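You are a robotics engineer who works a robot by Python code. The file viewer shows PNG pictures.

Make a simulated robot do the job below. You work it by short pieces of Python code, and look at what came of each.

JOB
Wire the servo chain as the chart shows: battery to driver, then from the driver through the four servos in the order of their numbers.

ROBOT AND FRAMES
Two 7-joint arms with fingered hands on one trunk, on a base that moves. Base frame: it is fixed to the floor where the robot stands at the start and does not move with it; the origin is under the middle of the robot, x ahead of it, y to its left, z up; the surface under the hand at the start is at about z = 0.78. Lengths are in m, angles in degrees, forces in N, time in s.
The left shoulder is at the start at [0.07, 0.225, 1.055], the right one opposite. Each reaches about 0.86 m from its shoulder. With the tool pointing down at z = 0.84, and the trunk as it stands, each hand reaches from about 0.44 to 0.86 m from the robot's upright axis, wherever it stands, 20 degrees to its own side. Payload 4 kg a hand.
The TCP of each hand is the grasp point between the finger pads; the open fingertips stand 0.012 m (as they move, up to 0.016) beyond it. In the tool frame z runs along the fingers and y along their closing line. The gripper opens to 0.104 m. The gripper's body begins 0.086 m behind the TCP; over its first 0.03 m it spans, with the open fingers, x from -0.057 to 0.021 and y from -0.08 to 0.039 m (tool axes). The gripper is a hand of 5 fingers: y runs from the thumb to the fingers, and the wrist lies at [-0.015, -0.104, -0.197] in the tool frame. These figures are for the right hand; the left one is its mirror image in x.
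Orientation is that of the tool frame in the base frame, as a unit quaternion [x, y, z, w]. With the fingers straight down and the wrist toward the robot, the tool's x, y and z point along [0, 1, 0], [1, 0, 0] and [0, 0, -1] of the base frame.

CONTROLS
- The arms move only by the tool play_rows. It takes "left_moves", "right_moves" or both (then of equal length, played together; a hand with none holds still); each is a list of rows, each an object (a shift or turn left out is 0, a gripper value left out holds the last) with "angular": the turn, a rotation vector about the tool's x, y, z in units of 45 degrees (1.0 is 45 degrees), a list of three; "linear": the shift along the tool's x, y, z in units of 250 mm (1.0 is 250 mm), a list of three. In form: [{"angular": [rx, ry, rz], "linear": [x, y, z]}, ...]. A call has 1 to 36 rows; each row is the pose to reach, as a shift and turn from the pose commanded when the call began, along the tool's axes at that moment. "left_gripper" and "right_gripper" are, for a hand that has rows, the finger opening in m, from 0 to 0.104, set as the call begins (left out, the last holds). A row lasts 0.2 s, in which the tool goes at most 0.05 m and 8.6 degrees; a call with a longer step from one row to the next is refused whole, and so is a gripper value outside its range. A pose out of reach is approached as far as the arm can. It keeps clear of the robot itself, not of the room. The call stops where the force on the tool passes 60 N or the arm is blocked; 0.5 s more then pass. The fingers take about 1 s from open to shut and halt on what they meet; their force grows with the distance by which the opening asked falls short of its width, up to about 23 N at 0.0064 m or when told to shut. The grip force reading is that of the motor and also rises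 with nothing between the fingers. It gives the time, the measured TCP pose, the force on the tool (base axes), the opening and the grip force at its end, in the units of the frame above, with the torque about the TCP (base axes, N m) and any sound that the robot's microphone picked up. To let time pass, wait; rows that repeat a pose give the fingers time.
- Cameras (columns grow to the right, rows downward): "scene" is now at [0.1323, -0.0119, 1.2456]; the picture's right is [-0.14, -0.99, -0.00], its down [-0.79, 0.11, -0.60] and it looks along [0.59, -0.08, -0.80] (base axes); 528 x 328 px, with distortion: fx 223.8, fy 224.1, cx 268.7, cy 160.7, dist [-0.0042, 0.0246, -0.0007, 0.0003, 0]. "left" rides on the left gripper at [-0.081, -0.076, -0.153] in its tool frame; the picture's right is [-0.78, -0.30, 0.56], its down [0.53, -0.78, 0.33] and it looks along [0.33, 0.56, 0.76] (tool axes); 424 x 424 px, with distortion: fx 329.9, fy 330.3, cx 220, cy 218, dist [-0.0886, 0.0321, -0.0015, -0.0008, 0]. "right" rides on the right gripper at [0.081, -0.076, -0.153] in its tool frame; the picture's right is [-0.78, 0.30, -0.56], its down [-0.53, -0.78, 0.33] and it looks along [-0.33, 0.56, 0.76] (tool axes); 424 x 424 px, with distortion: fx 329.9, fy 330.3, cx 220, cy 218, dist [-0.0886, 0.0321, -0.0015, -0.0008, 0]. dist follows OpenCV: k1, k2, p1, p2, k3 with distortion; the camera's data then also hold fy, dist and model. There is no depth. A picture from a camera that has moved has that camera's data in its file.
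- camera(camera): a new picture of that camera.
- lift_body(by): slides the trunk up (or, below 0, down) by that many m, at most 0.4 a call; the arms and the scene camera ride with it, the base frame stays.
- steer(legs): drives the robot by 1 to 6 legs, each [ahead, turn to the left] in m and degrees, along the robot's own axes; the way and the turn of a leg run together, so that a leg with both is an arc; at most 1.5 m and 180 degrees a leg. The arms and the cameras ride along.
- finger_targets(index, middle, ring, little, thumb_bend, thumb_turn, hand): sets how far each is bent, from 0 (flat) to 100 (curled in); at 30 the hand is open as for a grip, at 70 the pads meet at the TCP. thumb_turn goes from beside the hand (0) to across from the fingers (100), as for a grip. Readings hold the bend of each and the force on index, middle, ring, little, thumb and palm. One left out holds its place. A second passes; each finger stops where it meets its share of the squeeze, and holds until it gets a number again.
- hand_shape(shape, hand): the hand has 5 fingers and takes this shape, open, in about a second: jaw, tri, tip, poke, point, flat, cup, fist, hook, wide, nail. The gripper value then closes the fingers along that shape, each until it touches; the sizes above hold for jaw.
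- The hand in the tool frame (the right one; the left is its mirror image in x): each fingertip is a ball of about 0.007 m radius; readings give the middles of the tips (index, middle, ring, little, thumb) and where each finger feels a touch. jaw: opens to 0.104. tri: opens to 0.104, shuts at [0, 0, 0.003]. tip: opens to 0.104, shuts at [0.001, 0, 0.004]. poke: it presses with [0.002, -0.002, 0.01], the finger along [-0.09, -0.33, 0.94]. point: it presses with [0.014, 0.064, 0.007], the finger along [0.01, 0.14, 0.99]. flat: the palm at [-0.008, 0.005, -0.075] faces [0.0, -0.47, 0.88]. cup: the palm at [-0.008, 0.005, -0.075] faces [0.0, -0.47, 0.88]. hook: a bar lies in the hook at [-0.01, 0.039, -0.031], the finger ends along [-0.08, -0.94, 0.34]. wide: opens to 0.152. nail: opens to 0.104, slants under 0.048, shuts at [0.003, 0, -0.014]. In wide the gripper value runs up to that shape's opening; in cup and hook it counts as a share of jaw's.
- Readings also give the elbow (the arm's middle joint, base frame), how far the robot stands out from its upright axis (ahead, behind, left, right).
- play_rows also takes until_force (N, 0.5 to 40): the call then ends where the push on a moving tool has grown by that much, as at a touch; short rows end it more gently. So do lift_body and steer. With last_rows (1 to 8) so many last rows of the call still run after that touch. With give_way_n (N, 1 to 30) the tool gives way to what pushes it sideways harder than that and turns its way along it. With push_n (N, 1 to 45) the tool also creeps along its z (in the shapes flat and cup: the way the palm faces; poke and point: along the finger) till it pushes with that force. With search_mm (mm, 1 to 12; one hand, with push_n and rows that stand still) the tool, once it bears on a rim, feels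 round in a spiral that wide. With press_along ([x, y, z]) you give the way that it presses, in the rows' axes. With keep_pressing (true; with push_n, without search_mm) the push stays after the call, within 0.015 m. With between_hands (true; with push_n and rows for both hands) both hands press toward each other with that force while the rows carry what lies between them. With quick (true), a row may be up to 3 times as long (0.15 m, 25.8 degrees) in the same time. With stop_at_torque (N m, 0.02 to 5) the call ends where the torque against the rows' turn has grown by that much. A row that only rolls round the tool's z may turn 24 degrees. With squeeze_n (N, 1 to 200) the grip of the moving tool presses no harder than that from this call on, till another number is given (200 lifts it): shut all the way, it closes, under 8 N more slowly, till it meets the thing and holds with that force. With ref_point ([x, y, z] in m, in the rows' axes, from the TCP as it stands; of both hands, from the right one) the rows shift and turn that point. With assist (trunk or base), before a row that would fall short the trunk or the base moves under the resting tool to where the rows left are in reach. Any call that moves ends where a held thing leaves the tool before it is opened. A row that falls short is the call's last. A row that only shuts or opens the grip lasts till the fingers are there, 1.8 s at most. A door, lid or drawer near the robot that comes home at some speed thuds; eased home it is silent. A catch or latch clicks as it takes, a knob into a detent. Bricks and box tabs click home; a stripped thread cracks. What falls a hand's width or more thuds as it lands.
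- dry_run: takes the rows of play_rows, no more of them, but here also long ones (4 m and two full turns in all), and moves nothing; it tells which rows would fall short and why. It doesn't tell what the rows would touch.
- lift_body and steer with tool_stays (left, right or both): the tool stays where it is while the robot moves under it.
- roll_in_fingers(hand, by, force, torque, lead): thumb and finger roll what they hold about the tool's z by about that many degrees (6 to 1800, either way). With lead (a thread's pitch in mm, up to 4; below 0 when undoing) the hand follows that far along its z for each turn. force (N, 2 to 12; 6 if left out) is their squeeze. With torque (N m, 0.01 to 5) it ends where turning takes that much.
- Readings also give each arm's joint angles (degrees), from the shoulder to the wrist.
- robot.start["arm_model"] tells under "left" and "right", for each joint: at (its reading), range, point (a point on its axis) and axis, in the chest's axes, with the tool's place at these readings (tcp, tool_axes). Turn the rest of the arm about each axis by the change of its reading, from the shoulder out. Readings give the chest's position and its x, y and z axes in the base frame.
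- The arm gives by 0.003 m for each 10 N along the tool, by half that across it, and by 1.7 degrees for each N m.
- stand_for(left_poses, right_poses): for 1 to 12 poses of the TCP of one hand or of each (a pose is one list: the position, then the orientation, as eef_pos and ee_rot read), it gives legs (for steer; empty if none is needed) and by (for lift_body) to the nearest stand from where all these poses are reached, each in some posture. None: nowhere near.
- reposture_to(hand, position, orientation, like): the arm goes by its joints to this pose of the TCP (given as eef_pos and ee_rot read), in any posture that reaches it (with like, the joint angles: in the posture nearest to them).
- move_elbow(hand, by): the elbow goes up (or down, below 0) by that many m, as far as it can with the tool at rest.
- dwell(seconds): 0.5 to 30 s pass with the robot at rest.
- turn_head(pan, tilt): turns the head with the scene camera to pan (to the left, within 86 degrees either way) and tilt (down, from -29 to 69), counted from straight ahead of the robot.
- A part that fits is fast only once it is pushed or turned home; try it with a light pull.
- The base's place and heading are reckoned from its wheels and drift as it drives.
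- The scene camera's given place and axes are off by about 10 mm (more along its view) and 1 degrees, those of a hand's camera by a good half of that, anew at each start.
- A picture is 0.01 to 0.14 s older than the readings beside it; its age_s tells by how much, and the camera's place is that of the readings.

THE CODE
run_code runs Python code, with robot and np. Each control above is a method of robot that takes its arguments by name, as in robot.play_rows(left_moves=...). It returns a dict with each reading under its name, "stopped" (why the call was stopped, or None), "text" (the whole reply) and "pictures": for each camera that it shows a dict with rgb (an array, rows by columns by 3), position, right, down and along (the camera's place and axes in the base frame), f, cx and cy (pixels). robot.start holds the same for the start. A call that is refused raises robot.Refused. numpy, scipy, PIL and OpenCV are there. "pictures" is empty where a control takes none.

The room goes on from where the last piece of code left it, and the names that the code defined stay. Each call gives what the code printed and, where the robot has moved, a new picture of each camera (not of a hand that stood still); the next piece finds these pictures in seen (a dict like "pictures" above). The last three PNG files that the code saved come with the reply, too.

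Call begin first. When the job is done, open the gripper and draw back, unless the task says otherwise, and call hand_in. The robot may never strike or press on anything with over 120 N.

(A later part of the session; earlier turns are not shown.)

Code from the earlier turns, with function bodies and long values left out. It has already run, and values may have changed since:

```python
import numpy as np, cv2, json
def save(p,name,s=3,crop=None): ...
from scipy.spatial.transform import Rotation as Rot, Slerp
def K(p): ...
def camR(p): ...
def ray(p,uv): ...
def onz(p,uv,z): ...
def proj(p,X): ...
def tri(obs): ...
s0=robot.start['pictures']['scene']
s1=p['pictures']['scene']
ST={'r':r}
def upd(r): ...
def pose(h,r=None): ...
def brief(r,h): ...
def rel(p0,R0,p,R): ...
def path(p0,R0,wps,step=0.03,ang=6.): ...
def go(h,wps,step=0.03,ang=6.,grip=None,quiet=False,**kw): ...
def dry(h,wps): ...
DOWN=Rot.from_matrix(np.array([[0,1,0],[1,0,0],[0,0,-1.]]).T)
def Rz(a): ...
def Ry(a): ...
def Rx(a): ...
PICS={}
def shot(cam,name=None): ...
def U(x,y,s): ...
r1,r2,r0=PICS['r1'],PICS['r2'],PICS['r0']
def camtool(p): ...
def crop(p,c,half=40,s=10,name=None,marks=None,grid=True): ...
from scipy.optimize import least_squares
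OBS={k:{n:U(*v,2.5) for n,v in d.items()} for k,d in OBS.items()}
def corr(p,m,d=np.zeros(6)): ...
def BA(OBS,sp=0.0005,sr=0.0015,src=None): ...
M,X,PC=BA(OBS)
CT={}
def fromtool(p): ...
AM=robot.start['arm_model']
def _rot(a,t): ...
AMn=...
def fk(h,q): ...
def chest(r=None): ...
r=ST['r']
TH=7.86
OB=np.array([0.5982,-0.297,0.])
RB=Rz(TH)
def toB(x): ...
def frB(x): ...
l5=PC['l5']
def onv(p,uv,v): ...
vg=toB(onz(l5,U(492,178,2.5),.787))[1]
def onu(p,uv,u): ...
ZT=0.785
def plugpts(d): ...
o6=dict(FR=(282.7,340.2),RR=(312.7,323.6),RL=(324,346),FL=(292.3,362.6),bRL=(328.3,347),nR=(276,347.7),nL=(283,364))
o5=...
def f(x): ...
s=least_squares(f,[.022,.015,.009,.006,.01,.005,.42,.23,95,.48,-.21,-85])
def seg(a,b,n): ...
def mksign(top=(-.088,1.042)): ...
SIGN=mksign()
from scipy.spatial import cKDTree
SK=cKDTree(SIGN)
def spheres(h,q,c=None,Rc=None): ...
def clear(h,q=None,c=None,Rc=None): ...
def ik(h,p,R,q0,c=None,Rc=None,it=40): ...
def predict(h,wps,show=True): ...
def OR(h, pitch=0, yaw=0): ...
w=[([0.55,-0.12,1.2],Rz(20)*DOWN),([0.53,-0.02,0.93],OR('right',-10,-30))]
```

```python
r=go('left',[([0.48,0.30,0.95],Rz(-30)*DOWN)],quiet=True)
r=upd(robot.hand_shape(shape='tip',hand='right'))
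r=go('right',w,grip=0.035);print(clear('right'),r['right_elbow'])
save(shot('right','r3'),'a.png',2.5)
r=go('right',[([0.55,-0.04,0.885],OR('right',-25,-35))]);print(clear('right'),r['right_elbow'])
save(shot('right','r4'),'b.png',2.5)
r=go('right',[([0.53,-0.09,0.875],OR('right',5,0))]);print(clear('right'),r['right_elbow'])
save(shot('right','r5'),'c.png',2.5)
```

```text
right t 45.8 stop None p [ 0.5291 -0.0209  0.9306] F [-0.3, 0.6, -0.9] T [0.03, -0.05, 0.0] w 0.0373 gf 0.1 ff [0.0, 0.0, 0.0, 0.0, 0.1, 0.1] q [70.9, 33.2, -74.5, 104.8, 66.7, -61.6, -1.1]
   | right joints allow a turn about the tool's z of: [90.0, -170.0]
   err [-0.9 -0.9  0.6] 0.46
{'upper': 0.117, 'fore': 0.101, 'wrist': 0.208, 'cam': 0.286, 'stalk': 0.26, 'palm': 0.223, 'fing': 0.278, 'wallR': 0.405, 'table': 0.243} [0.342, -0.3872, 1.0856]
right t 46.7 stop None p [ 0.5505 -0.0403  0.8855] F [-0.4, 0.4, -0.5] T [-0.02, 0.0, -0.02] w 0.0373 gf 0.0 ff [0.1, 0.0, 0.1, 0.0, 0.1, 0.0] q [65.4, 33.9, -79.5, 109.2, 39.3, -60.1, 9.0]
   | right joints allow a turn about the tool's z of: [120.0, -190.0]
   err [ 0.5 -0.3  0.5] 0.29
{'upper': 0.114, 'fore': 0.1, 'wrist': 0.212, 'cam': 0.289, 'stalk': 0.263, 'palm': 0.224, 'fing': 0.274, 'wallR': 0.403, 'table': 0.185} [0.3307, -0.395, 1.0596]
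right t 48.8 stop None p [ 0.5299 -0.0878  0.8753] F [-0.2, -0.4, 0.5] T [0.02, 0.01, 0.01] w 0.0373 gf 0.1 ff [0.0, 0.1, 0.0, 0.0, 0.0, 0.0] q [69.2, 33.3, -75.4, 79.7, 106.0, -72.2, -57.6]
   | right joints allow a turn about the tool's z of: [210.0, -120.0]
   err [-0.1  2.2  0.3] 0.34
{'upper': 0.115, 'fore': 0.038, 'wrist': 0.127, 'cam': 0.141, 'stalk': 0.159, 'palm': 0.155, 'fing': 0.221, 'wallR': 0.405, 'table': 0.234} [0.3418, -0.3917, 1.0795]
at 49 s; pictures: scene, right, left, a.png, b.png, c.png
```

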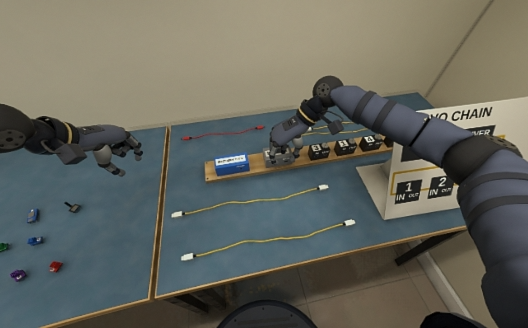

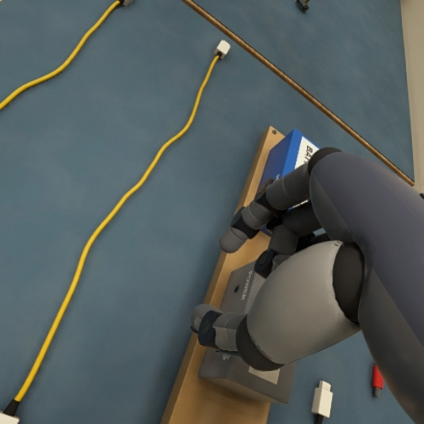

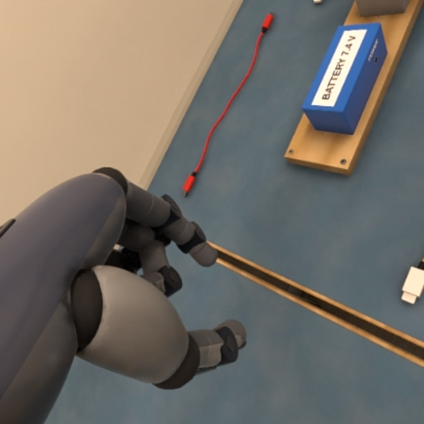

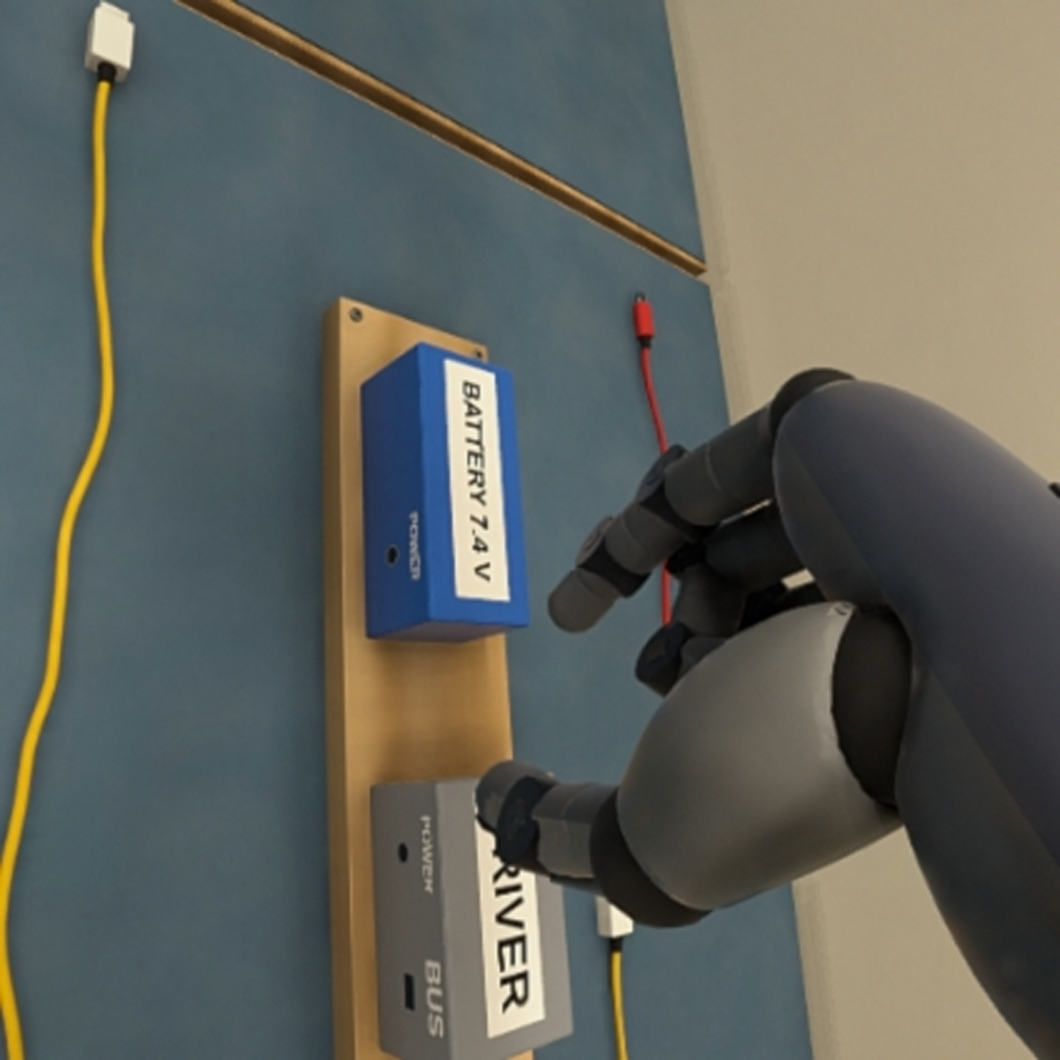

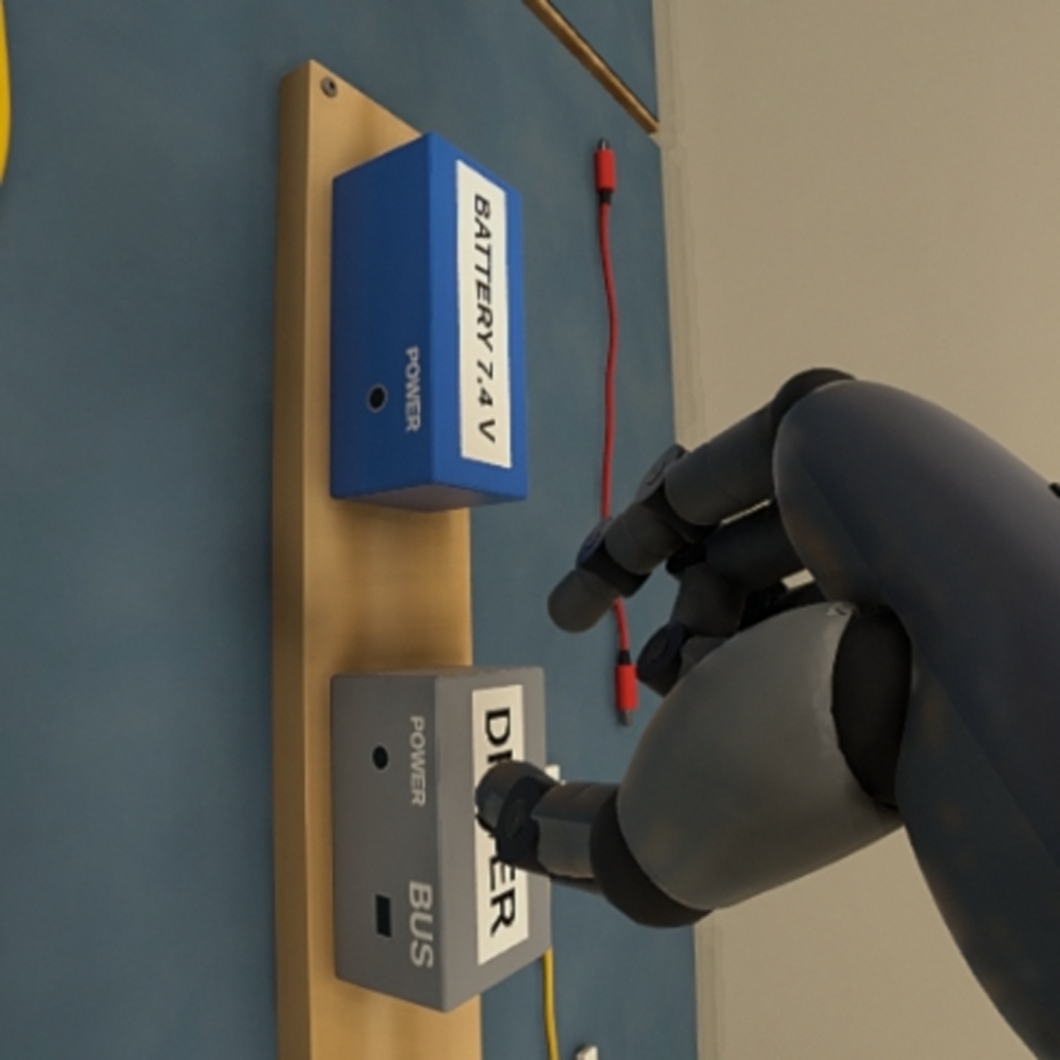

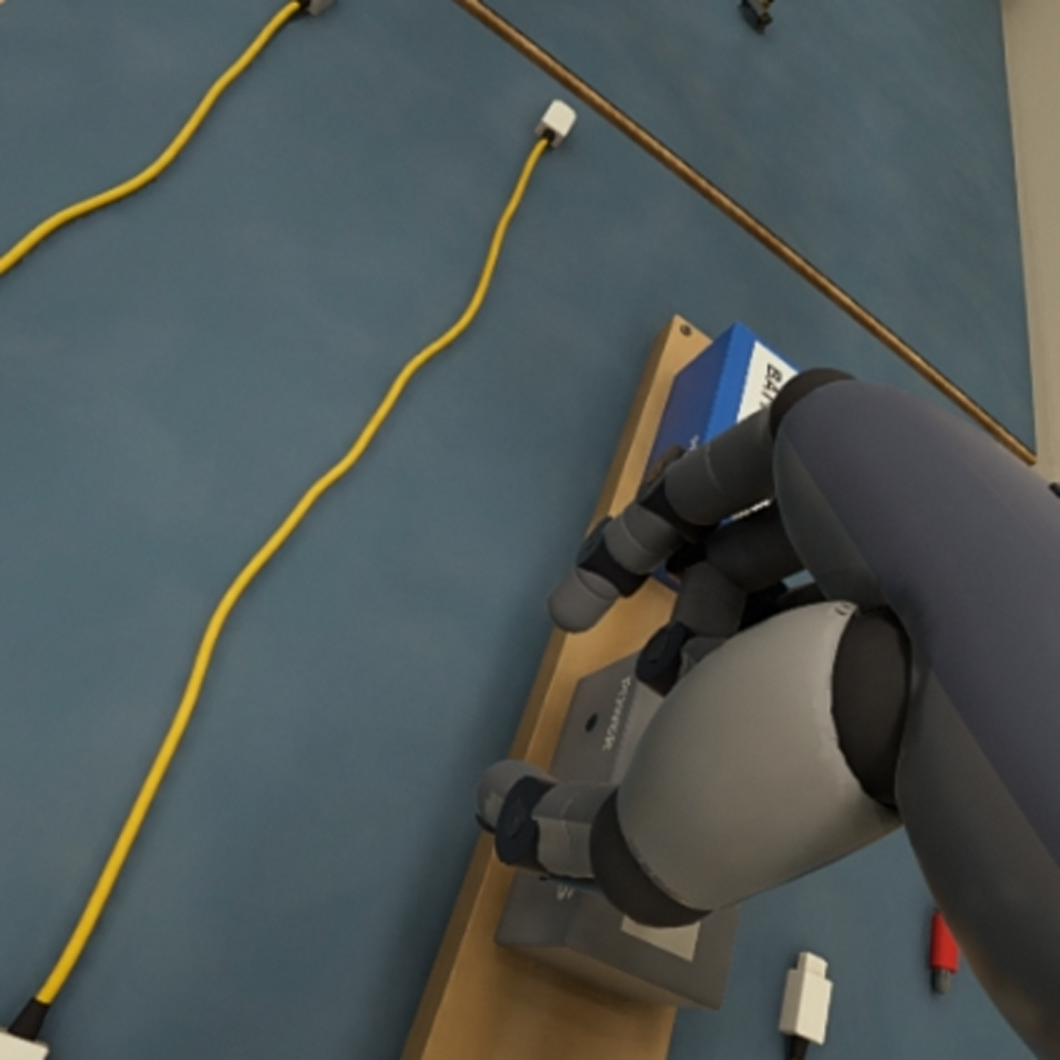

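```python
O2={'r3':dict(scFL=(356,315),scBL=(479,353),bat=(392,555),drvP=(403,853),BUS=(409,992),blFL=(444,359),blBL=(496,374),blFR=(456,597),blBR=(510,601),bbFR=(366,637),bbFL=(361,385),dbFL=(370,787),dlFR=(487,1038),redLr=(645,337),redLf=(642,303)),
'r4':dict(scFL=(329,87),bat=(377,398),drvP=(380,757),BUS=(384,916),blFL=(456,159),blBL=(505,190),blFR=(461,457),blBR=(511,468),bbFR=(331,497),bbFL=(333,179),dbFL=(331,675),dbFR=(335,976),dlFL=(472,690),dlBL=(522,684),dlFR=(478,965),redRr=(625,664),redRf=(627,710),redLr=(606,192),redLf=(604,150)),
'r5':dict(scFL=(685,330),drvP=(591,722),dbFR=(496,943),dbFL=(579,682),redRf=(943,970)),
'l1':dict(redRf=(648,77),redRr=(629,111)),'l6':dict(redLf=(463,186),redLr=(498,150))}
for k,d in O2.items(): OBS.setdefault(k,{}).update({n:U(*v,2.5) for n,v in d.items()})
M,X,PC=BA(OBS)
for n in X: print(n,X[n],toB(X[n]))
_go=go
def go(h,wps,minc=0.012,**kw):
    mn=predict(h,wps,show=False); bad={k:v for k,v in mn.items() if v<minc}
    if bad: raise RuntimeError('clearance '+str(mn))
    r=_go(h,wps,**kw)
    if not kw.get('quiet'): 
        c=clear(h); print('   clear',{k:v for k,v in c.items() if v<.06})
    return r
r=go('left',[([0.50,0.16,0.95],Rz(-100)*Rot.from_euler('y',-0,degrees=True)*DOWN)])
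r=go('left',[([0.50,0.16,0.97],Rx(-35)*Rz(-100)*DOWN)])
save(shot('left','l7'),'a.png',2.5)
```

```text
l1 rms 0.37 max dbFL 1.1 d mm [-0.4  0.9  0.5] [0.13 0.01 0.04]
l2 rms 0.39 max blFL 1.4 d mm [ 0.2 -0.8 -0.9] [-0.05  0.08  0.01]
l3 rms 0.2 max dbFR 0.5 d mm [-0.2 -0.1 -0.2] [ 0.02  0.05 -0.04]
l4 rms 0.15 max drvP 0.4 d mm [0.1 0.6 0.1] [ 0.08 -0.02  0.06]
l5 rms 0.14 max sBL 0.4 d mm [-0.1 -0.1  0.1] [-0.02  0.01 -0.02]
l6 rms 0.28 max bbFL 0.4 d mm [ 0.3 -0.4  0.4] [-0.06 -0.09 -0.03]
r3 rms 0.33 max scBL 0.7 d mm [0.2 0.4 0.2] [ 0.02 -0.04  0.05]
r4 rms 0.24 max dbFR 0.6 d mm [-0.  0. -0.] [-0.03  0.02  0.05]
r5 rms 0.29 max dbFR 0.5 d mm [-0.  -0.4 -0.2] [-0.05  0.01 -0.1 ]
cost 67.99567736806888 mount [ 0.0008 -0.0037  0.      0.0034  0.0043  0.0023  0.0001  0.0007  0.0012 -0.0041  0.0039 -0.0036] sd [0.0012 0.0008 0.0011 0.0028 0.0023 0.002  0.0013 0.0011 0.0011 0.0031 0.0032 0.0022]
BUS [ 0.5711 -0.1014  0.8204] [-0.0001  0.1974  0.8204]
I1 [ 0.5982 -0.2962  0.8209] [0.0001 0.0008 0.8209]
I3 [ 0.5856 -0.2031  0.8203] [0.0003 0.0947 0.8203]
O1 [ 0.6024 -0.326   0.8214] [ 0.0002 -0.0293  0.8214]
O3 [ 0.5892 -0.2324  0.8209] [-0.0001  0.0652  0.8209]
bat [0.5506 0.0438 0.8201] [-0.0005  0.3441  0.8201]
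bbFL [0.5417 0.1194 0.7989] [0.001  0.4202 0.7989]
bbFR [0.556  0.0174 0.7988] [0.0012 0.3173 0.7988]
blBL [0.5758 0.1211 0.842 ] [0.0349 0.4172 0.842 ]
blBR [0.5884 0.0305 0.8423] [0.0351 0.3258 0.8423]
blFL [0.5523 0.1177 0.8415] [0.0112 0.4171 0.8415]
blFR [0.5648 0.027  0.8418] [0.0112 0.3255 0.8418]
dbFL [ 0.5638 -0.0359  0.7988] [0.0016 0.2634 0.7988]
dbFR [ 0.5756 -0.1233  0.7994] [0.0014 0.1752 0.7994]
dlBL [ 0.5998 -0.0347  0.8427] [0.0375 0.2597 0.8427]
dlFL [ 0.5765 -0.0378  0.8421] [0.014  0.2598 0.8421]
dlFR [ 0.5868 -0.1133  0.8425] [0.0138 0.1835 0.8425]
drvP [ 0.565  -0.0578  0.8201] [-0.0002  0.2415  0.8201]
redLf [0.7265 0.2606 0.7885] [0.2034 0.5348 0.7885]
redLr [0.7331 0.2394 0.7869] [0.207  0.5129 0.7869]
redRf [ 0.7711 -0.0373  0.7891] [0.2068 0.2336 0.7891]
redRr [ 0.7653 -0.0147  0.7897] [0.2042 0.2568 0.7897]
sBL [ 0.5568 -0.337   0.7866] [-0.0465 -0.034   0.7866]
scBL [0.5976 0.1595 0.7996] [0.0618 0.4523 0.7996]
scFL [0.5353 0.1507 0.7981] [-0.0011  0.4521  0.7981]
left t 51.6 stop None p [0.4998 0.1563 0.949 ] F [0.3, -1.2, -0.5] T [0.03, -0.01, -0.01] w 0.0346 gf 0.1 ff [0.1, 0.0, 0.0, 0.0, 0.0, 0.1] q [61.6, 43.9, -54.6, 94.3, 101.7, -84.8, -55.9]
   | left joints allow a turn about the tool's z of: [130.0, -200.0]
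   err [-0.2 -3.7 -1. ] 0.31
   clear {}
left t 53.2 stop None p [0.4996 0.1618 0.9707] F [-0.4, -0.1, 0.9] T [-0.03, 0.0, 0.0] w 0.0346 gf 0.1 ff [0.0, 0.0, 0.0, 0.1, 0.1, 0.0] q [45.1, 48.1, -39.2, 87.5, 128.9, -77.8, -79.7]
   | left joints allow a turn about the tool's z of: [110.0, -60.0]
   err [-0.4  1.8  0.7] 0.1
   clear {}
at 53 s; pictures: scene, left, a.png
```

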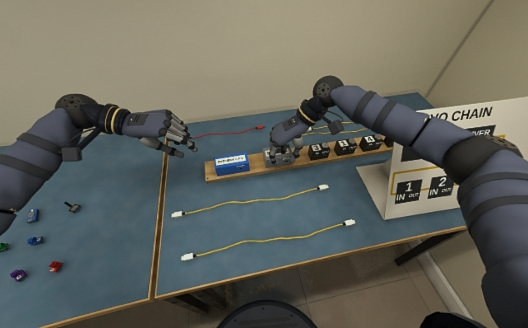

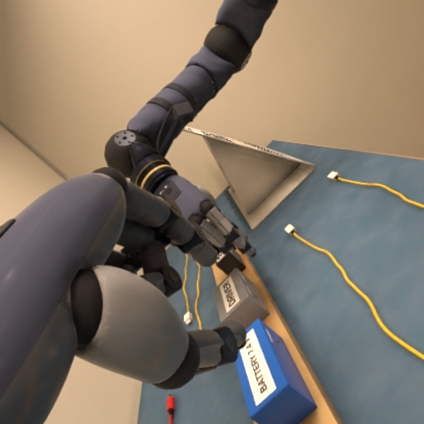

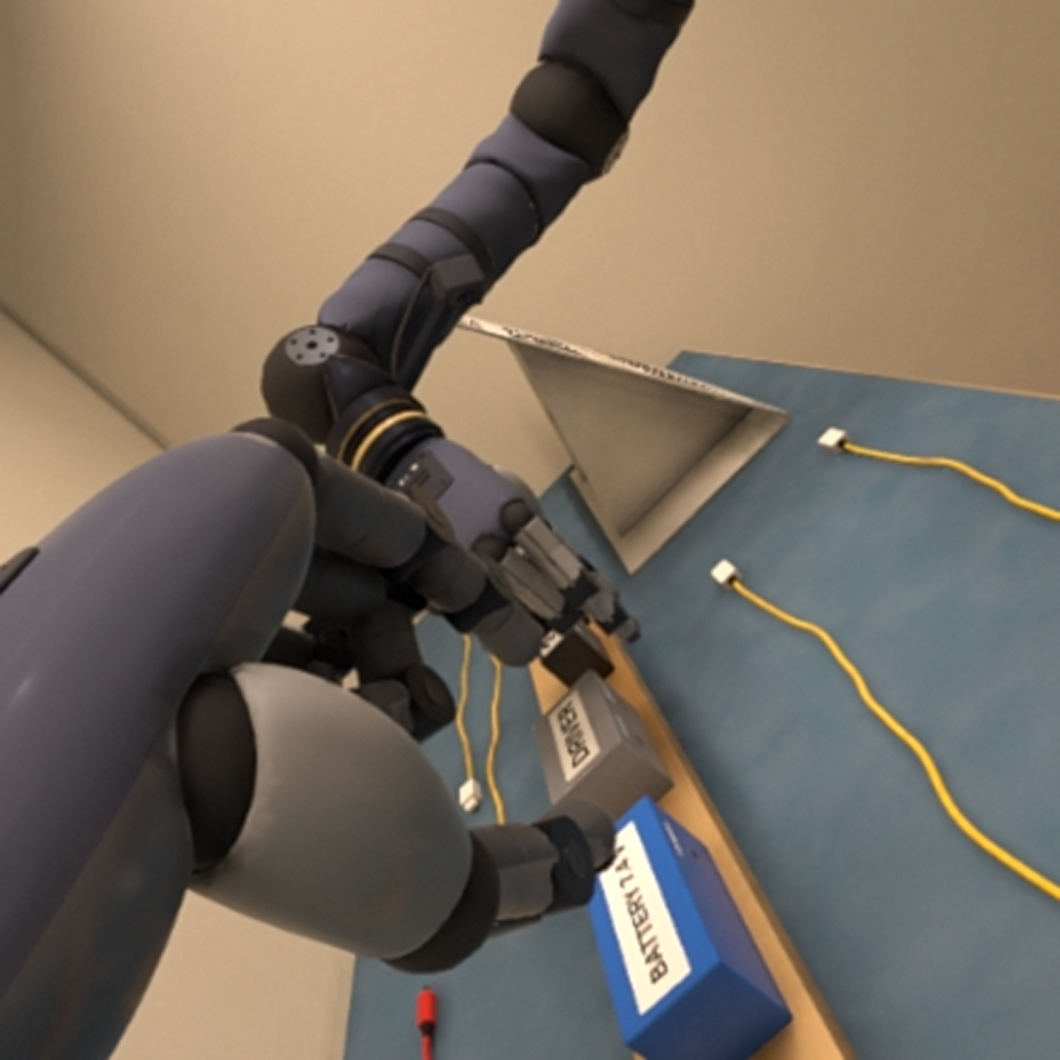

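```python
def cal(p): return corr(p,M[p['cam']])
l7=cal(PICS['l7'])
for n,uv,v in (('top',(460,320),-.034),('footF',(789,413),-.034),('footB',(632,574),-.034),('gTop',(512,343),-.118),('gFoot',(622,538),-.118)): print(n,onv(l7,U(*uv,2.5),v))
tp,tR=pose('right'); cc=tp+tR.apply([.086,-.084,-.165]); print('cube pred',(proj(l7,cc)+.5)*2.5,'dist',np.linalg.norm(cc-l7['position']))
print('wrist pred',(proj(l7,tp+tR.apply([-.015,-.104,-.197]))+.5)*2.5)
print('edge',toB(onz(l7,U(1060,400,2.5),.784)),toB(onz(l7,U(685,351,2.5),.784)))
r=go('right',[([0.52,-0.09,1.0],OR('right',0,-40))])
r=go('left',[([0.50,0.22,1.0],Rz(-40)*DOWN)])
r=upd(robot.turn_head(pan=0,tilt=69))
save(shot('scene'),'a.png',2.5)
```

```text
top [-0.0961 -0.034   1.0355]
footF [-0.2378 -0.034   0.7862]
footB [-0.0459 -0.034   0.7836]
gTop [-0.1158 -0.118   0.9876]
gFoot [-0.0595 -0.118   0.7843]
cube pred [[470.3931 287.95  ]] dist 0.5041789697263359
wrist pred [[324.8037 385.3114]]
edge [-0.2912  0.2356  0.784 ] [-0.2909 -0.4818  0.784 ]
right t 55.1 stop None p [ 0.5194 -0.092   0.9991] F [-0.7, 0.6, -0.2] T [0.01, 0.0, -0.02] w 0.0371 gf 0.2 ff [0.0, 0.1, 0.0, 0.1, 0.0, 0.1] q [82.5, 45.7, -76.8, 108.1, 84.8, -62.1, 4.6]
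   | right joints allow a turn about the tool's z of: [190.0, -170.0]
   err [-0.6 -2.  -0.9] 0.55
   clear {}
left t 58.0 stop None p [0.4987 0.222  0.9994] F [-0.3, 0.2, 0.2] T [0.03, -0.01, -0.02] w 0.0346 gf 0.0 ff [0.0, 0.0, 0.0, 0.1, 0.0, 0.0] q [61.9, 63.2, -51.9, 117.6, 78.5, -70.2, 9.7]
   | left joints allow a turn about the tool's z of: [180.0, -150.0]
   err [-1.3  2.  -0.6] 0.13
   clear {}
at 59 s; pictures: scene, right, left, a.png
```

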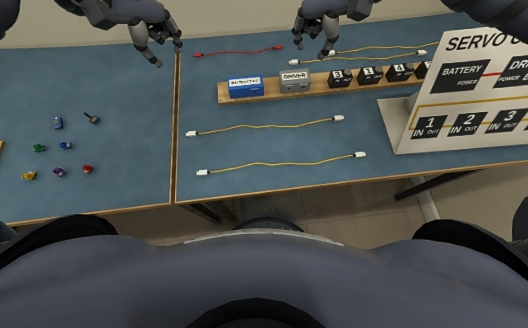

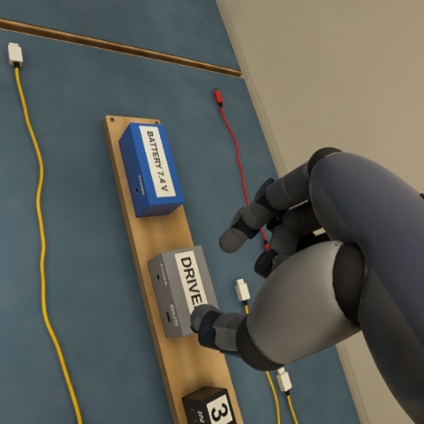

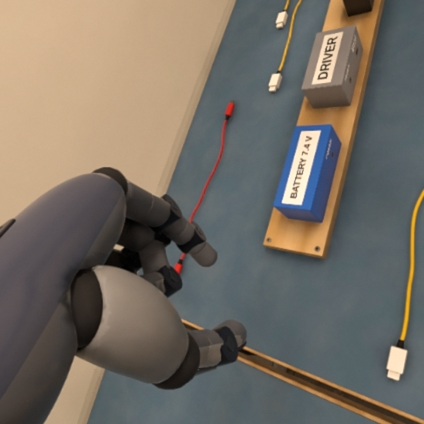

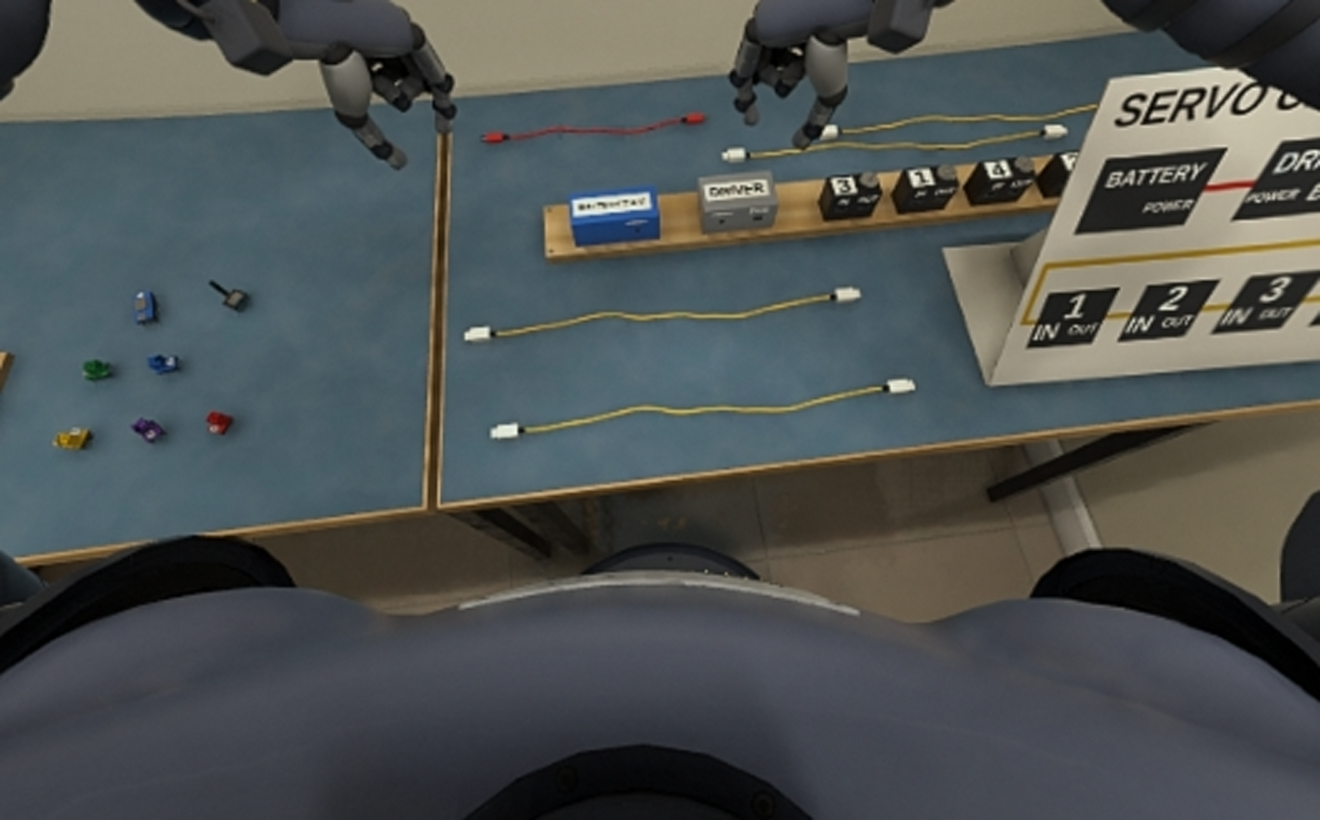

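```python
ZT=0.784
SIGN=mksign((-.094,1.038));SK=cKDTree(SIGN)
_sph=spheres
def spheres(h,q,c=None,Rc=None):
    o=_sph(h,q,c,Rc)
    if c is None: c,Rc=chest()
    p,R,P,A=fk(h,q); s=1 if h=='right' else -1
    o['cam']=(((np.array([[.088*s,-.087,-.171]]))@R.T+p)@Rc.T+c,.025); return o
def sweep(h,p,R,c,Rc,q0=None):
    q0=np.array([70,35,-75,100,66,-60,0.]) if q0 is None else np.array(q0,float)
    q,e=ik(h,p,R,q0,c,Rc,it=120)
    if e>1e-3: return []
    out=[q]
    for sg in (1,-1):
        qq=q.copy();last=None
        for i in range(22):
            pp,RR,P,A=fk(h,qq);J=np.vstack([np.cross(A,pp-P).T,A.T]);n=np.linalg.svd(J)[2][-1]
            n=n*np.sign(n[2])*sg if last is None else n*np.sign(n@last); last=n
            qq,e=ik(h,p,R,qq+n*9,c,Rc,it=10)
            if e>1e-3: break
            out.append(qq)
    return out
def jm(h,q): rg=AMn[h]['rg']; return np.minimum(q-rg[:,0],rg[:,1]-q).min()
def best(h,p,R,c,Rc):
    L=sweep(h,p,R,c,Rc)
    if not L: return None
    sc=[]
    for q in L:
        cl=clear(h,q,c,Rc); sc.append((min(cl['fore'],cl['upper'],cl['wallR'],.08)+min(jm(h,q),25)/500,q,cl))
    s_,q,cl=max(sc,key=lambda t:t[0]); return q,cl
T=[('redL','left',(.205,.524,.795),OR('left',-10,95)),('redR','right',(.205,.245,.795),OR('right',-10,-95)),
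('bat','left',(-.02,.344,.827),OR('left',-10)),('drvP','right',(-.02,.241,.827),OR('right',-10)),
('y2L','left',(-.10,.535,.795),OR('left',-10,90)),('y2R','right',(-.10,.105,.795),OR('right',18,-90)),
('BUS','left',(-.02,.197,.827),OR('left',-10)),('I1','right',(-.03,0,.827),OR('right',18)),
('O1','left',(-.03,-.03,.827),OR('left',-5)),('O2','right',(-.03,-.218,.827),OR('right',18)),('I2','right',(-.03,-.188,.827),OR('right',18)),('I4','right',(-.03,-.094,.827),OR('right',18)),
('y3L','left',(.125,.2,.795),OR('left',-5,90)),('y3R','right',(.123,-.24,.795),OR('right',18,-90)),('y4R','right',(.164,-.376,.795),OR('right',18,-90))]
for st in ((-.47,.28,0,1.27),(-.47,.15,0,1.30),(-.47,.2,-15,1.30)):
    c=frB([st[0],st[1],st[3]]);Rc=Rz(TH+st[2]).as_matrix();print(st)
    for n,h,b,R in T:
        o=best(h,frB(b),R,c,Rc)
        print('  ',n,None if o is None else (o[0].round(0),{k:v for k,v in o[1].items() if v<.08}))
```

```text
(-0.47, 0.28, 0, 1.27)
   redL (array([ 53.,  27., -72.,  60.,  25., -53.,  51.]), {})
   redR (array([ 61.,  -1., -89.,  40.,  28., -57.,  66.]), {})
   bat (array([ 53.,  41., -86., 100.,  72., -39., -38.]), {})
   drvP (array([  9.,   2., -16., 100.,  37., -87., -72.]), {})
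   y2L (array([-24.,   4.,  -0., 123.,  -7., -63.,   0.]), {})
   y2R (array([-24.,   5.,   2., 121.,  21., -59.,   3.]), {'fore': 0.045, 'wrist': 0.05, 'palm': 0.038})
   BUS (array([ 55.,  18., -89.,  90.,  59., -42., -20.]), {})
   I1 (array([  74.,   50., -114.,   72.,  138.,  -61.,  -87.]), {'fore': 0.02, 'cam': 0.014, 'stalk': 0.037})
   O1 None
   O2 (array([  64.,   43., -114.,   16.,  149.,  -96., -122.]), {'fore': 0.004, 'cam': 0.014, 'stalk': 0.037, 'fing': 0.076})
   I2 (array([  63.,   51., -101.,   35.,  136.,  -88., -112.]), {'fore': 0.004, 'cam': 0.014, 'stalk': 0.037, 'fing': 0.053})
   I4 (array([  69.,   54., -107.,   60.,  137.,  -73.,  -98.]), {'fore': 0.012, 'cam': 0.015, 'stalk': 0.037, 'palm': 0.064, 'fing': 0.036})
   y3L (array([ 57.,  -6., -90.,  53.,  22., -65.,  76.]), {})
   y3R (array([ 38.,  35.,   7.,  28.,  63., -58., -46.]), {'upper': 0.067, 'fore': -0.036})
   y4R None
(-0.47, 0.15, 0, 1.3)
   redL (array([ 51.,  34., -71.,  48.,  36., -36.,  37.]), {})
   redR None
   bat (array([ 47.,  55., -83.,  96.,  95., -36., -70.]), {})
   drvP (array([  84.,    2., -136.,   84.,   40.,   -8.,   38.]), {'fore': 0.077})
   y2L (array([ 21.,  74., -77., 112.,  -6., -45.,  85.]), {})
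   y2R (array([ -5.,  24., -44., 112.,  -7., -55.,  61.]), {'fore': 0.045, 'wrist': 0.05, 'palm': 0.038})
   BUS (array([ 51.,  37., -88.,  96.,  70., -36., -38.]), {})
   I1 (array([  74.,   36., -119.,   75.,  141.,  -47.,  -78.]), {'fore': 0.038, 'cam': 0.014, 'stalk': 0.037})
   O1 (array([ 54.,   0., -91.,  69.,  65., -40., -23.]), {'fore': 0.079, 'cam': 0.067, 'stalk': 0.072, 'palm': 0.073, 'fing': 0.061})
   O2 (array([  65.,   51., -107.,   55.,  139.,  -72., -101.]), {'fore': 0.017, 'cam': 0.014, 'stalk': 0.037, 'fing': 0.076})
   I2 (array([  66.,   50., -107.,   60.,  138.,  -68.,  -96.]), {'fore': 0.018, 'cam': 0.014, 'stalk': 0.037, 'fing': 0.053})
   I4 (array([  70.,   45., -114.,   71.,  139.,  -57.,  -86.]), {'fore': 0.027, 'cam': 0.015, 'stalk': 0.037, 'palm': 0.064, 'fing': 0.036})
   y3L (array([ 45.,  13., -75.,  69.,  12., -62.,  66.]), {})
   y3R (array([ 57.,  52., -99.,  58., 136., -14., -28.]), {'fore': -0.02})
   y4R None
(-0.47, 0.2, -15, 1.3)
   redL (array([ 41.,  54., -70.,  69.,  28., -42.,  59.]), {})
   redR None
   bat (array([ 44.,  69., -89., 107.,  84., -22., -52.]), {})
   drvP (array([ 20., -11., -39.,  75.,  35., -74., -71.]), {'fore': 0.076})
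   y2L (array([-37.,  73., -27., 119., -16., -52.,  94.]), {})
   y2R (array([ 22.,  31., -73., 106.,   3., -51.,  72.]), {'fore': 0.045, 'wrist': 0.05, 'palm': 0.038})
   BUS (array([ 46.,  48., -86., 105.,  53., -32., -16.]), {})
   I1 (array([  71.,   18., -115.,   54.,  140.,  -62.,  -85.]), {'fore': 0.015, 'cam': 0.014, 'stalk': 0.037})
   O1 (array([ 53.,  11., -88.,  76.,  55., -40.,  -7.]), {'fore': 0.079, 'cam': 0.067, 'stalk': 0.072, 'palm': 0.073, 'fing': 0.061})
   O2 None
   I2 (array([  67.,   19., -116.,   20.,  146.,  -87., -110.]), {'fore': 0.003, 'cam': 0.014, 'stalk': 0.037, 'fing': 0.053})
   I4 (array([  68.,   23., -109.,   46.,  136.,  -73.,  -94.]), {'fore': 0.007, 'cam': 0.015, 'stalk': 0.037, 'palm': 0.064, 'fing': 0.036})
   y3L (array([ 42.,  26., -72.,  80.,  10., -70.,  77.]), {})
   y3R (array([ 57.,  16., -55.,   7., 108., -42., -50.]), {'fore': -0.034})
   y4R None
at 59 s; pictures: none, as the robot has not moved
```

```python
def lookat(h,cpos,target,roll):
    a=np.array(target,float)-cpos;a/=np.linalg.norm(a)
    rr=np.cross(a,[0,0,1.]);rr/=np.linalg.norm(rr);d=np.cross(a,rr)
    Rc_=np.array([rr,d,a]).T@Rz(roll).as_matrix()
    Rt=Rot.from_matrix(Rc_@CT[h][1].T)
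    return np.array(cpos)-Rt.apply(CT[h][0]),Rt
cp=np.array([0.40,0.38,1.10])
for roll in range(-180,180,30):
    p_,R_=lookat('left',cp,[0.1,0,0.72],roll)
    q=ST['r']['left_joint angles'];em=0
    for p,R in path(*pose('left'),[(p_,R_)],.02,5): q,e=ik('left',p,R,q);em=max(em,e)
    print(roll,p_,np.degrees((pose('left')[1].inv()*R_).magnitude()).round(),q.round(),round(em,4))
```

```text
-180 [0.295  0.2478 1.0124] 148.0 [ 50. 101. -59. 129. 134. -72. 112.] 0.0
-150 [0.2831 0.2611 1.0085] 126.0 [ 44. 101. -62. 122. 143. -71.  70.] 0.0
-120 [0.2781 0.2754 0.9982] 106.0 [ 39.  94. -61. 113. 148. -78.  36.] 0.0
-90 [0.2813 0.2868 0.9842] 89.0 [ 38.  83. -58. 103. 147. -89.  10.] 0.0
-60 [0.292  0.2922 0.9704] 79.0 [  41.   72.  -56.   95.  143. -100.  -13.] 0.0
-30 [0.3072 0.2903 0.9603] 78.0 [  46.   63.  -55.   92.  138. -109.  -35.] 0.0
0 [0.3228 0.2814 0.9568] 86.0 [  50.   58.  -55.   94.  133. -114.  -57.] 0.0
30 [0.3347 0.2681 0.9607] 101.0 [  55.   57.  -55.  100.  129. -115.  -80.] 0.0002
60 [0.3397 0.2538 0.971 ] 120.0 [  54.   58.  -50.  109.  124. -114. -102.] 0.0
90 [0.3365 0.2425 0.985 ] 142.0 [  53.   64.  -45.  119.  121. -109. -128.] 0.0
120 [0.3258 0.237  0.9989] 165.0 [  48.   75.  -39.  127.  121.  -99. -161.] 0.0002
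150 [0.3106 0.239  1.0089] 172.0 [ 56.  92. -54. 131. 125. -82. 157.] 0.0002
at 59 s; pictures: none, as the robot has not moved
```

```python
r=upd(robot.lift_body(by=0.10)); print(r['chest position'])
p_,R_=lookat('left',np.array([0.42,0.40,1.14]),[0.1,0,0.72],-80)
r=go('left',[(p_,R_)])
save(shot('left','l8'),'a.png',2.5)
```

```text
[0.001, -0.0007, 1.2721]
left t 64.4 stop None p [0.3054 0.3131 1.0161] F [-1.0, 0.1, -0.8] T [0.01, -0.01, -0.02] w 0.0346 gf 0.0 ff [0.0, 0.1, 0.0, 0.0, 0.1, 0.1] q [37.1, 72.0, -59.3, 86.9, 140.0, -96.0, -5.3]
   | left joints allow a turn about the tool's z of: [50.0, -140.0]
   err [ 0.178   0.9776 -0.2735] 0.26
   clear {}
at 64 s; pictures: scene, right, left, a.png
```

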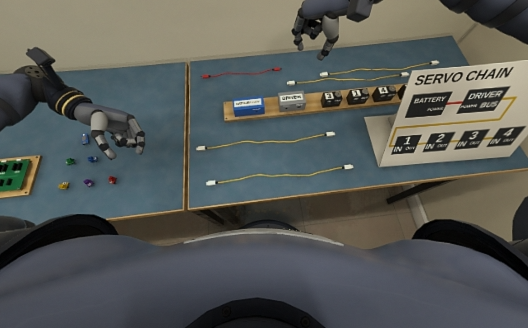

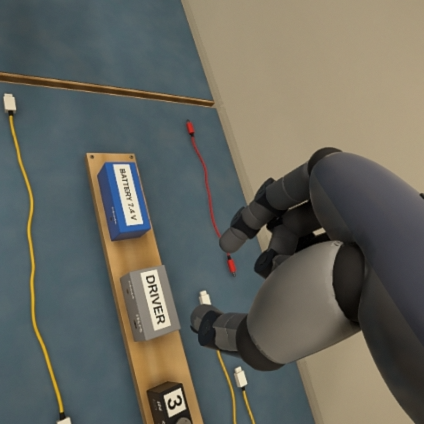

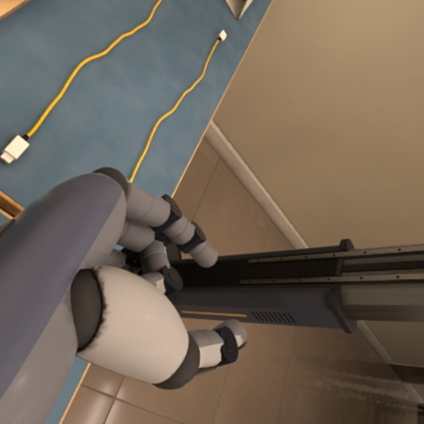

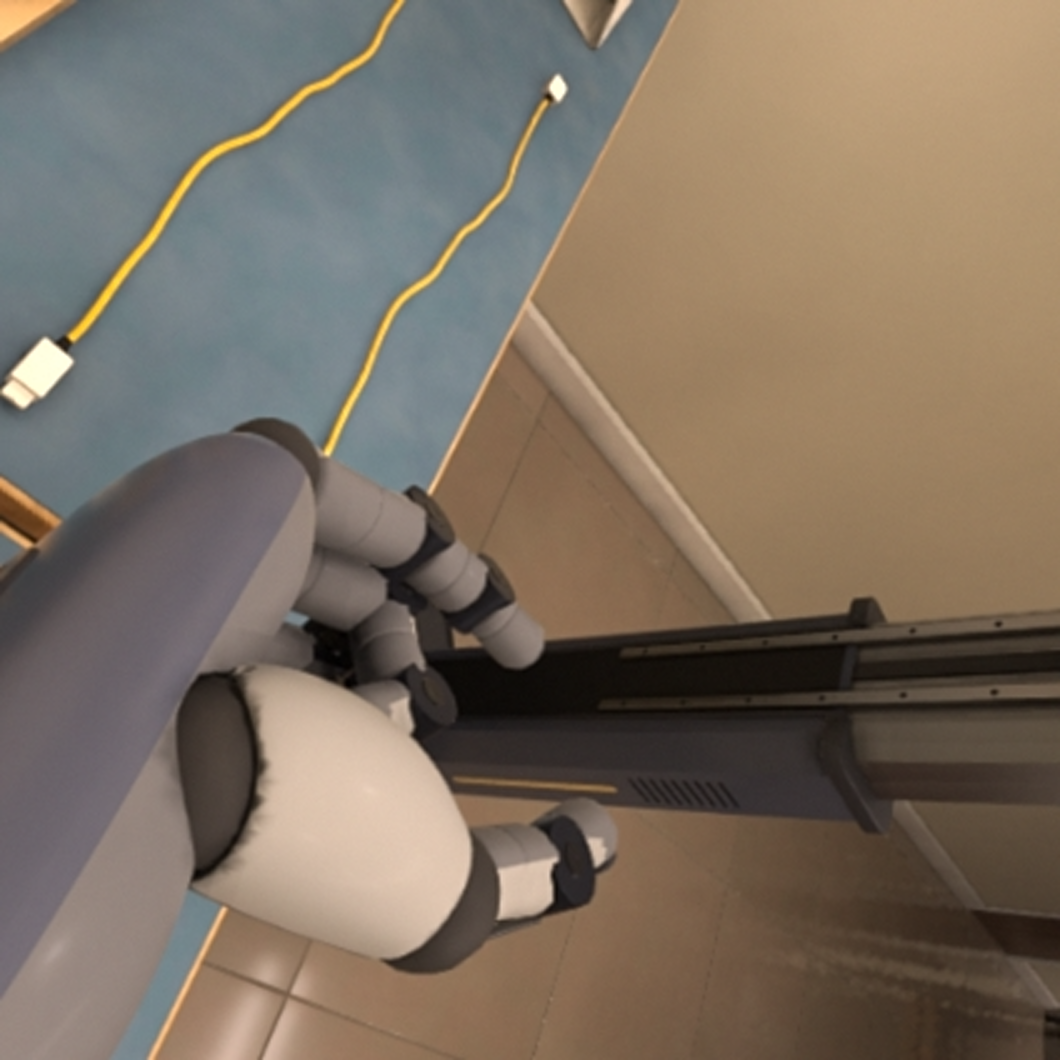

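```python
l8=cal(PICS['l8'])
def ony(p,uv,y):
    d=ray(p,uv);o=p['position'];return o+d*(y-o[1])/d[1]
print(ony(l8,U(850,697,2.5),.03),ony(l8,U(850,637,2.5),-.04),ony(l8,U(830,715,2.5),.07),ony(l8,U(865,598,2.5),-.08))
for st in ((-.40,.20,0,1.36),(-.40,.12,0,1.40),(-.40,.15,12,1.40)):
    c=frB([st[0],st[1],st[3]]);Rc=Rz(TH+st[2]).as_matrix();print(st)
    for n,h,b,R in T:
        o=best(h,frB(b),R,c,Rc)
        print('  ',n,None if o is None else (o[0].round(0),{k:v for k,v in o[1].items() if v<.08}))
```

```text
[-0.0553  0.03    0.9211] [-0.0687 -0.04    0.9051] [-0.0222  0.07    0.9251] [-0.0672 -0.08    0.9119]
(-0.4, 0.2, 0, 1.36)
   redL (array([ 40.,  35., -70.,  61.,  17., -40.,  56.]), {})
   redR None
   bat (array([ 44.,  51., -95.,  99.,  74., -23., -51.]), {})
   drvP (array([ -2.,  -4., -24.,  92.,  27., -70., -74.]), {})
   y2L (array([  9.,  65., -78., 110., -23., -53.,  95.]), {})
   y2R (array([ -8.,  38., -56., 109., -21., -43.,  85.]), {'fore': 0.045, 'wrist': 0.05, 'palm': 0.038})
   BUS (array([ 44.,  30., -94.,  95.,  48., -31., -20.]), {})
   I1 (array([  66.,   43., -122.,   79.,  141.,  -41.,  -87.]), {'fore': 0.057, 'cam': 0.014, 'stalk': 0.037})
   O1 (array([ 43.,  -8., -92.,  62.,  51., -37., -18.]), {'fore': 0.079, 'cam': 0.067, 'stalk': 0.072, 'palm': 0.073, 'fing': 0.061})
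   O2 (array([  53.,   55., -103.,   52.,  139.,  -70., -111.]), {'fore': 0.034, 'cam': 0.014, 'stalk': 0.037, 'fing': 0.076})
   I2 (array([  54.,   55., -103.,   58.,  137.,  -66., -107.]), {'fore': 0.035, 'cam': 0.014, 'stalk': 0.037, 'fing': 0.053})
   I4 (array([  62.,   51., -116.,   72.,  141.,  -52.,  -97.]), {'fore': 0.047, 'cam': 0.015, 'stalk': 0.037, 'palm': 0.064, 'fing': 0.036})
   y3L (array([ 36.,   7., -78.,  67.,   0., -63.,  75.]), {})
   y3R (array([ 31.,  53., -67.,  52., 135., -21., -46.]), {'fore': -0.017})
   y4R None
(-0.4, 0.12, 0, 1.4)
   redL (array([ 40.,  33., -70.,  41.,  27., -23.,  44.]), {})
   redR None
   bat (array([ 37.,  55., -89.,  89., 106., -23., -90.]), {})
   drvP (array([  60.,    2., -125.,   75.,   31.,  -17.,   26.]), {'fore': 0.064})
   y2L (array([  4.,  67., -73.,  96., -31., -38., 105.]), {})
   y2R (array([ -6.,  23., -59.,  95., -28., -44.,  85.]), {'fore': 0.045, 'wrist': 0.05, 'palm': 0.038})
   BUS (array([ 43.,  38., -98.,  91.,  61., -21., -37.]), {})
   I1 (array([  59.,   32., -117.,   72.,  135.,  -37.,  -80.]), {'fore': 0.06, 'cam': 0.014, 'stalk': 0.037})
   O1 (array([ 44.,   3., -99.,  69.,  54., -29., -17.]), {'fore': 0.079, 'cam': 0.067, 'stalk': 0.072, 'palm': 0.073, 'fing': 0.061})
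   O2 (array([  50.,   49., -103.,   56.,  138.,  -60., -105.]), {'fore': 0.042, 'cam': 0.014, 'stalk': 0.037, 'fing': 0.076})
   I2 (array([  54.,   47., -109.,   61.,  141.,  -55., -103.]), {'fore': 0.047, 'cam': 0.014, 'stalk': 0.037, 'fing': 0.053})
   I4 (array([  58.,   41., -116.,   69.,  140.,  -44.,  -93.]), {'fore': 0.055, 'cam': 0.015, 'stalk': 0.037, 'palm': 0.064, 'fing': 0.036})
   y3L (array([ 32.,  16., -74.,  67.,  -2., -54.,  73.]), {})
   y3R (array([  53.,   45., -120.,   55.,   65.,   13.,   55.]), {'fore': 0.02})
   y4R None
(-0.4, 0.15, 12, 1.4)
   redL (array([ 48.,   7., -72.,  13.,  39., -17.,  21.]), {})
   redR None
   bat (array([ 42.,  38., -90.,  82.,  95., -32., -82.]), {})
   drvP (array([  58.,   21., -121.,   88.,   10.,  -22.,   45.]), {'fore': 0.075})
   y2L (array([ 12.,  56., -70.,  95., -17., -37.,  77.]), {})
   y2R (array([-20.,  28., -44., 101., -34., -40.,  90.]), {'fore': 0.045, 'wrist': 0.05, 'palm': 0.038})
   BUS (array([  46.,   21., -100.,   81.,   70.,  -27.,  -47.]), {})
   I1 (array([  51.,   51., -110.,   81.,  135.,  -33.,  -85.]), {'fore': 0.068, 'cam': 0.014, 'stalk': 0.037})
   O1 (array([ 37., -15., -91.,  50.,  62., -36., -42.]), {'fore': 0.079, 'cam': 0.067, 'stalk': 0.072, 'palm': 0.073, 'fing': 0.061})
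   O2 (array([  31.,   63.,  -84.,   59.,  139.,  -60., -111.]), {'fore': 0.048, 'cam': 0.014, 'stalk': 0.037, 'fing': 0.076})
   I2 (array([  35.,   63.,  -90.,   64.,  140.,  -55., -108.]), {'fore': 0.052, 'cam': 0.014, 'stalk': 0.037, 'fing': 0.053})
   I4 (array([  45.,   59., -103.,   75.,  139.,  -43.,  -97.]), {'fore': 0.06, 'cam': 0.015, 'stalk': 0.037, 'palm': 0.064, 'fing': 0.036})
   y3L (array([ 42.,  -3., -92.,  49.,   6., -48.,  76.]), {})
   y3R (array([  45.,   59., -117.,   57.,   72.,   21.,   52.]), {'fore': 0.032})
   y4R None
at 64 s; pictures: none, as the robot has not moved
```

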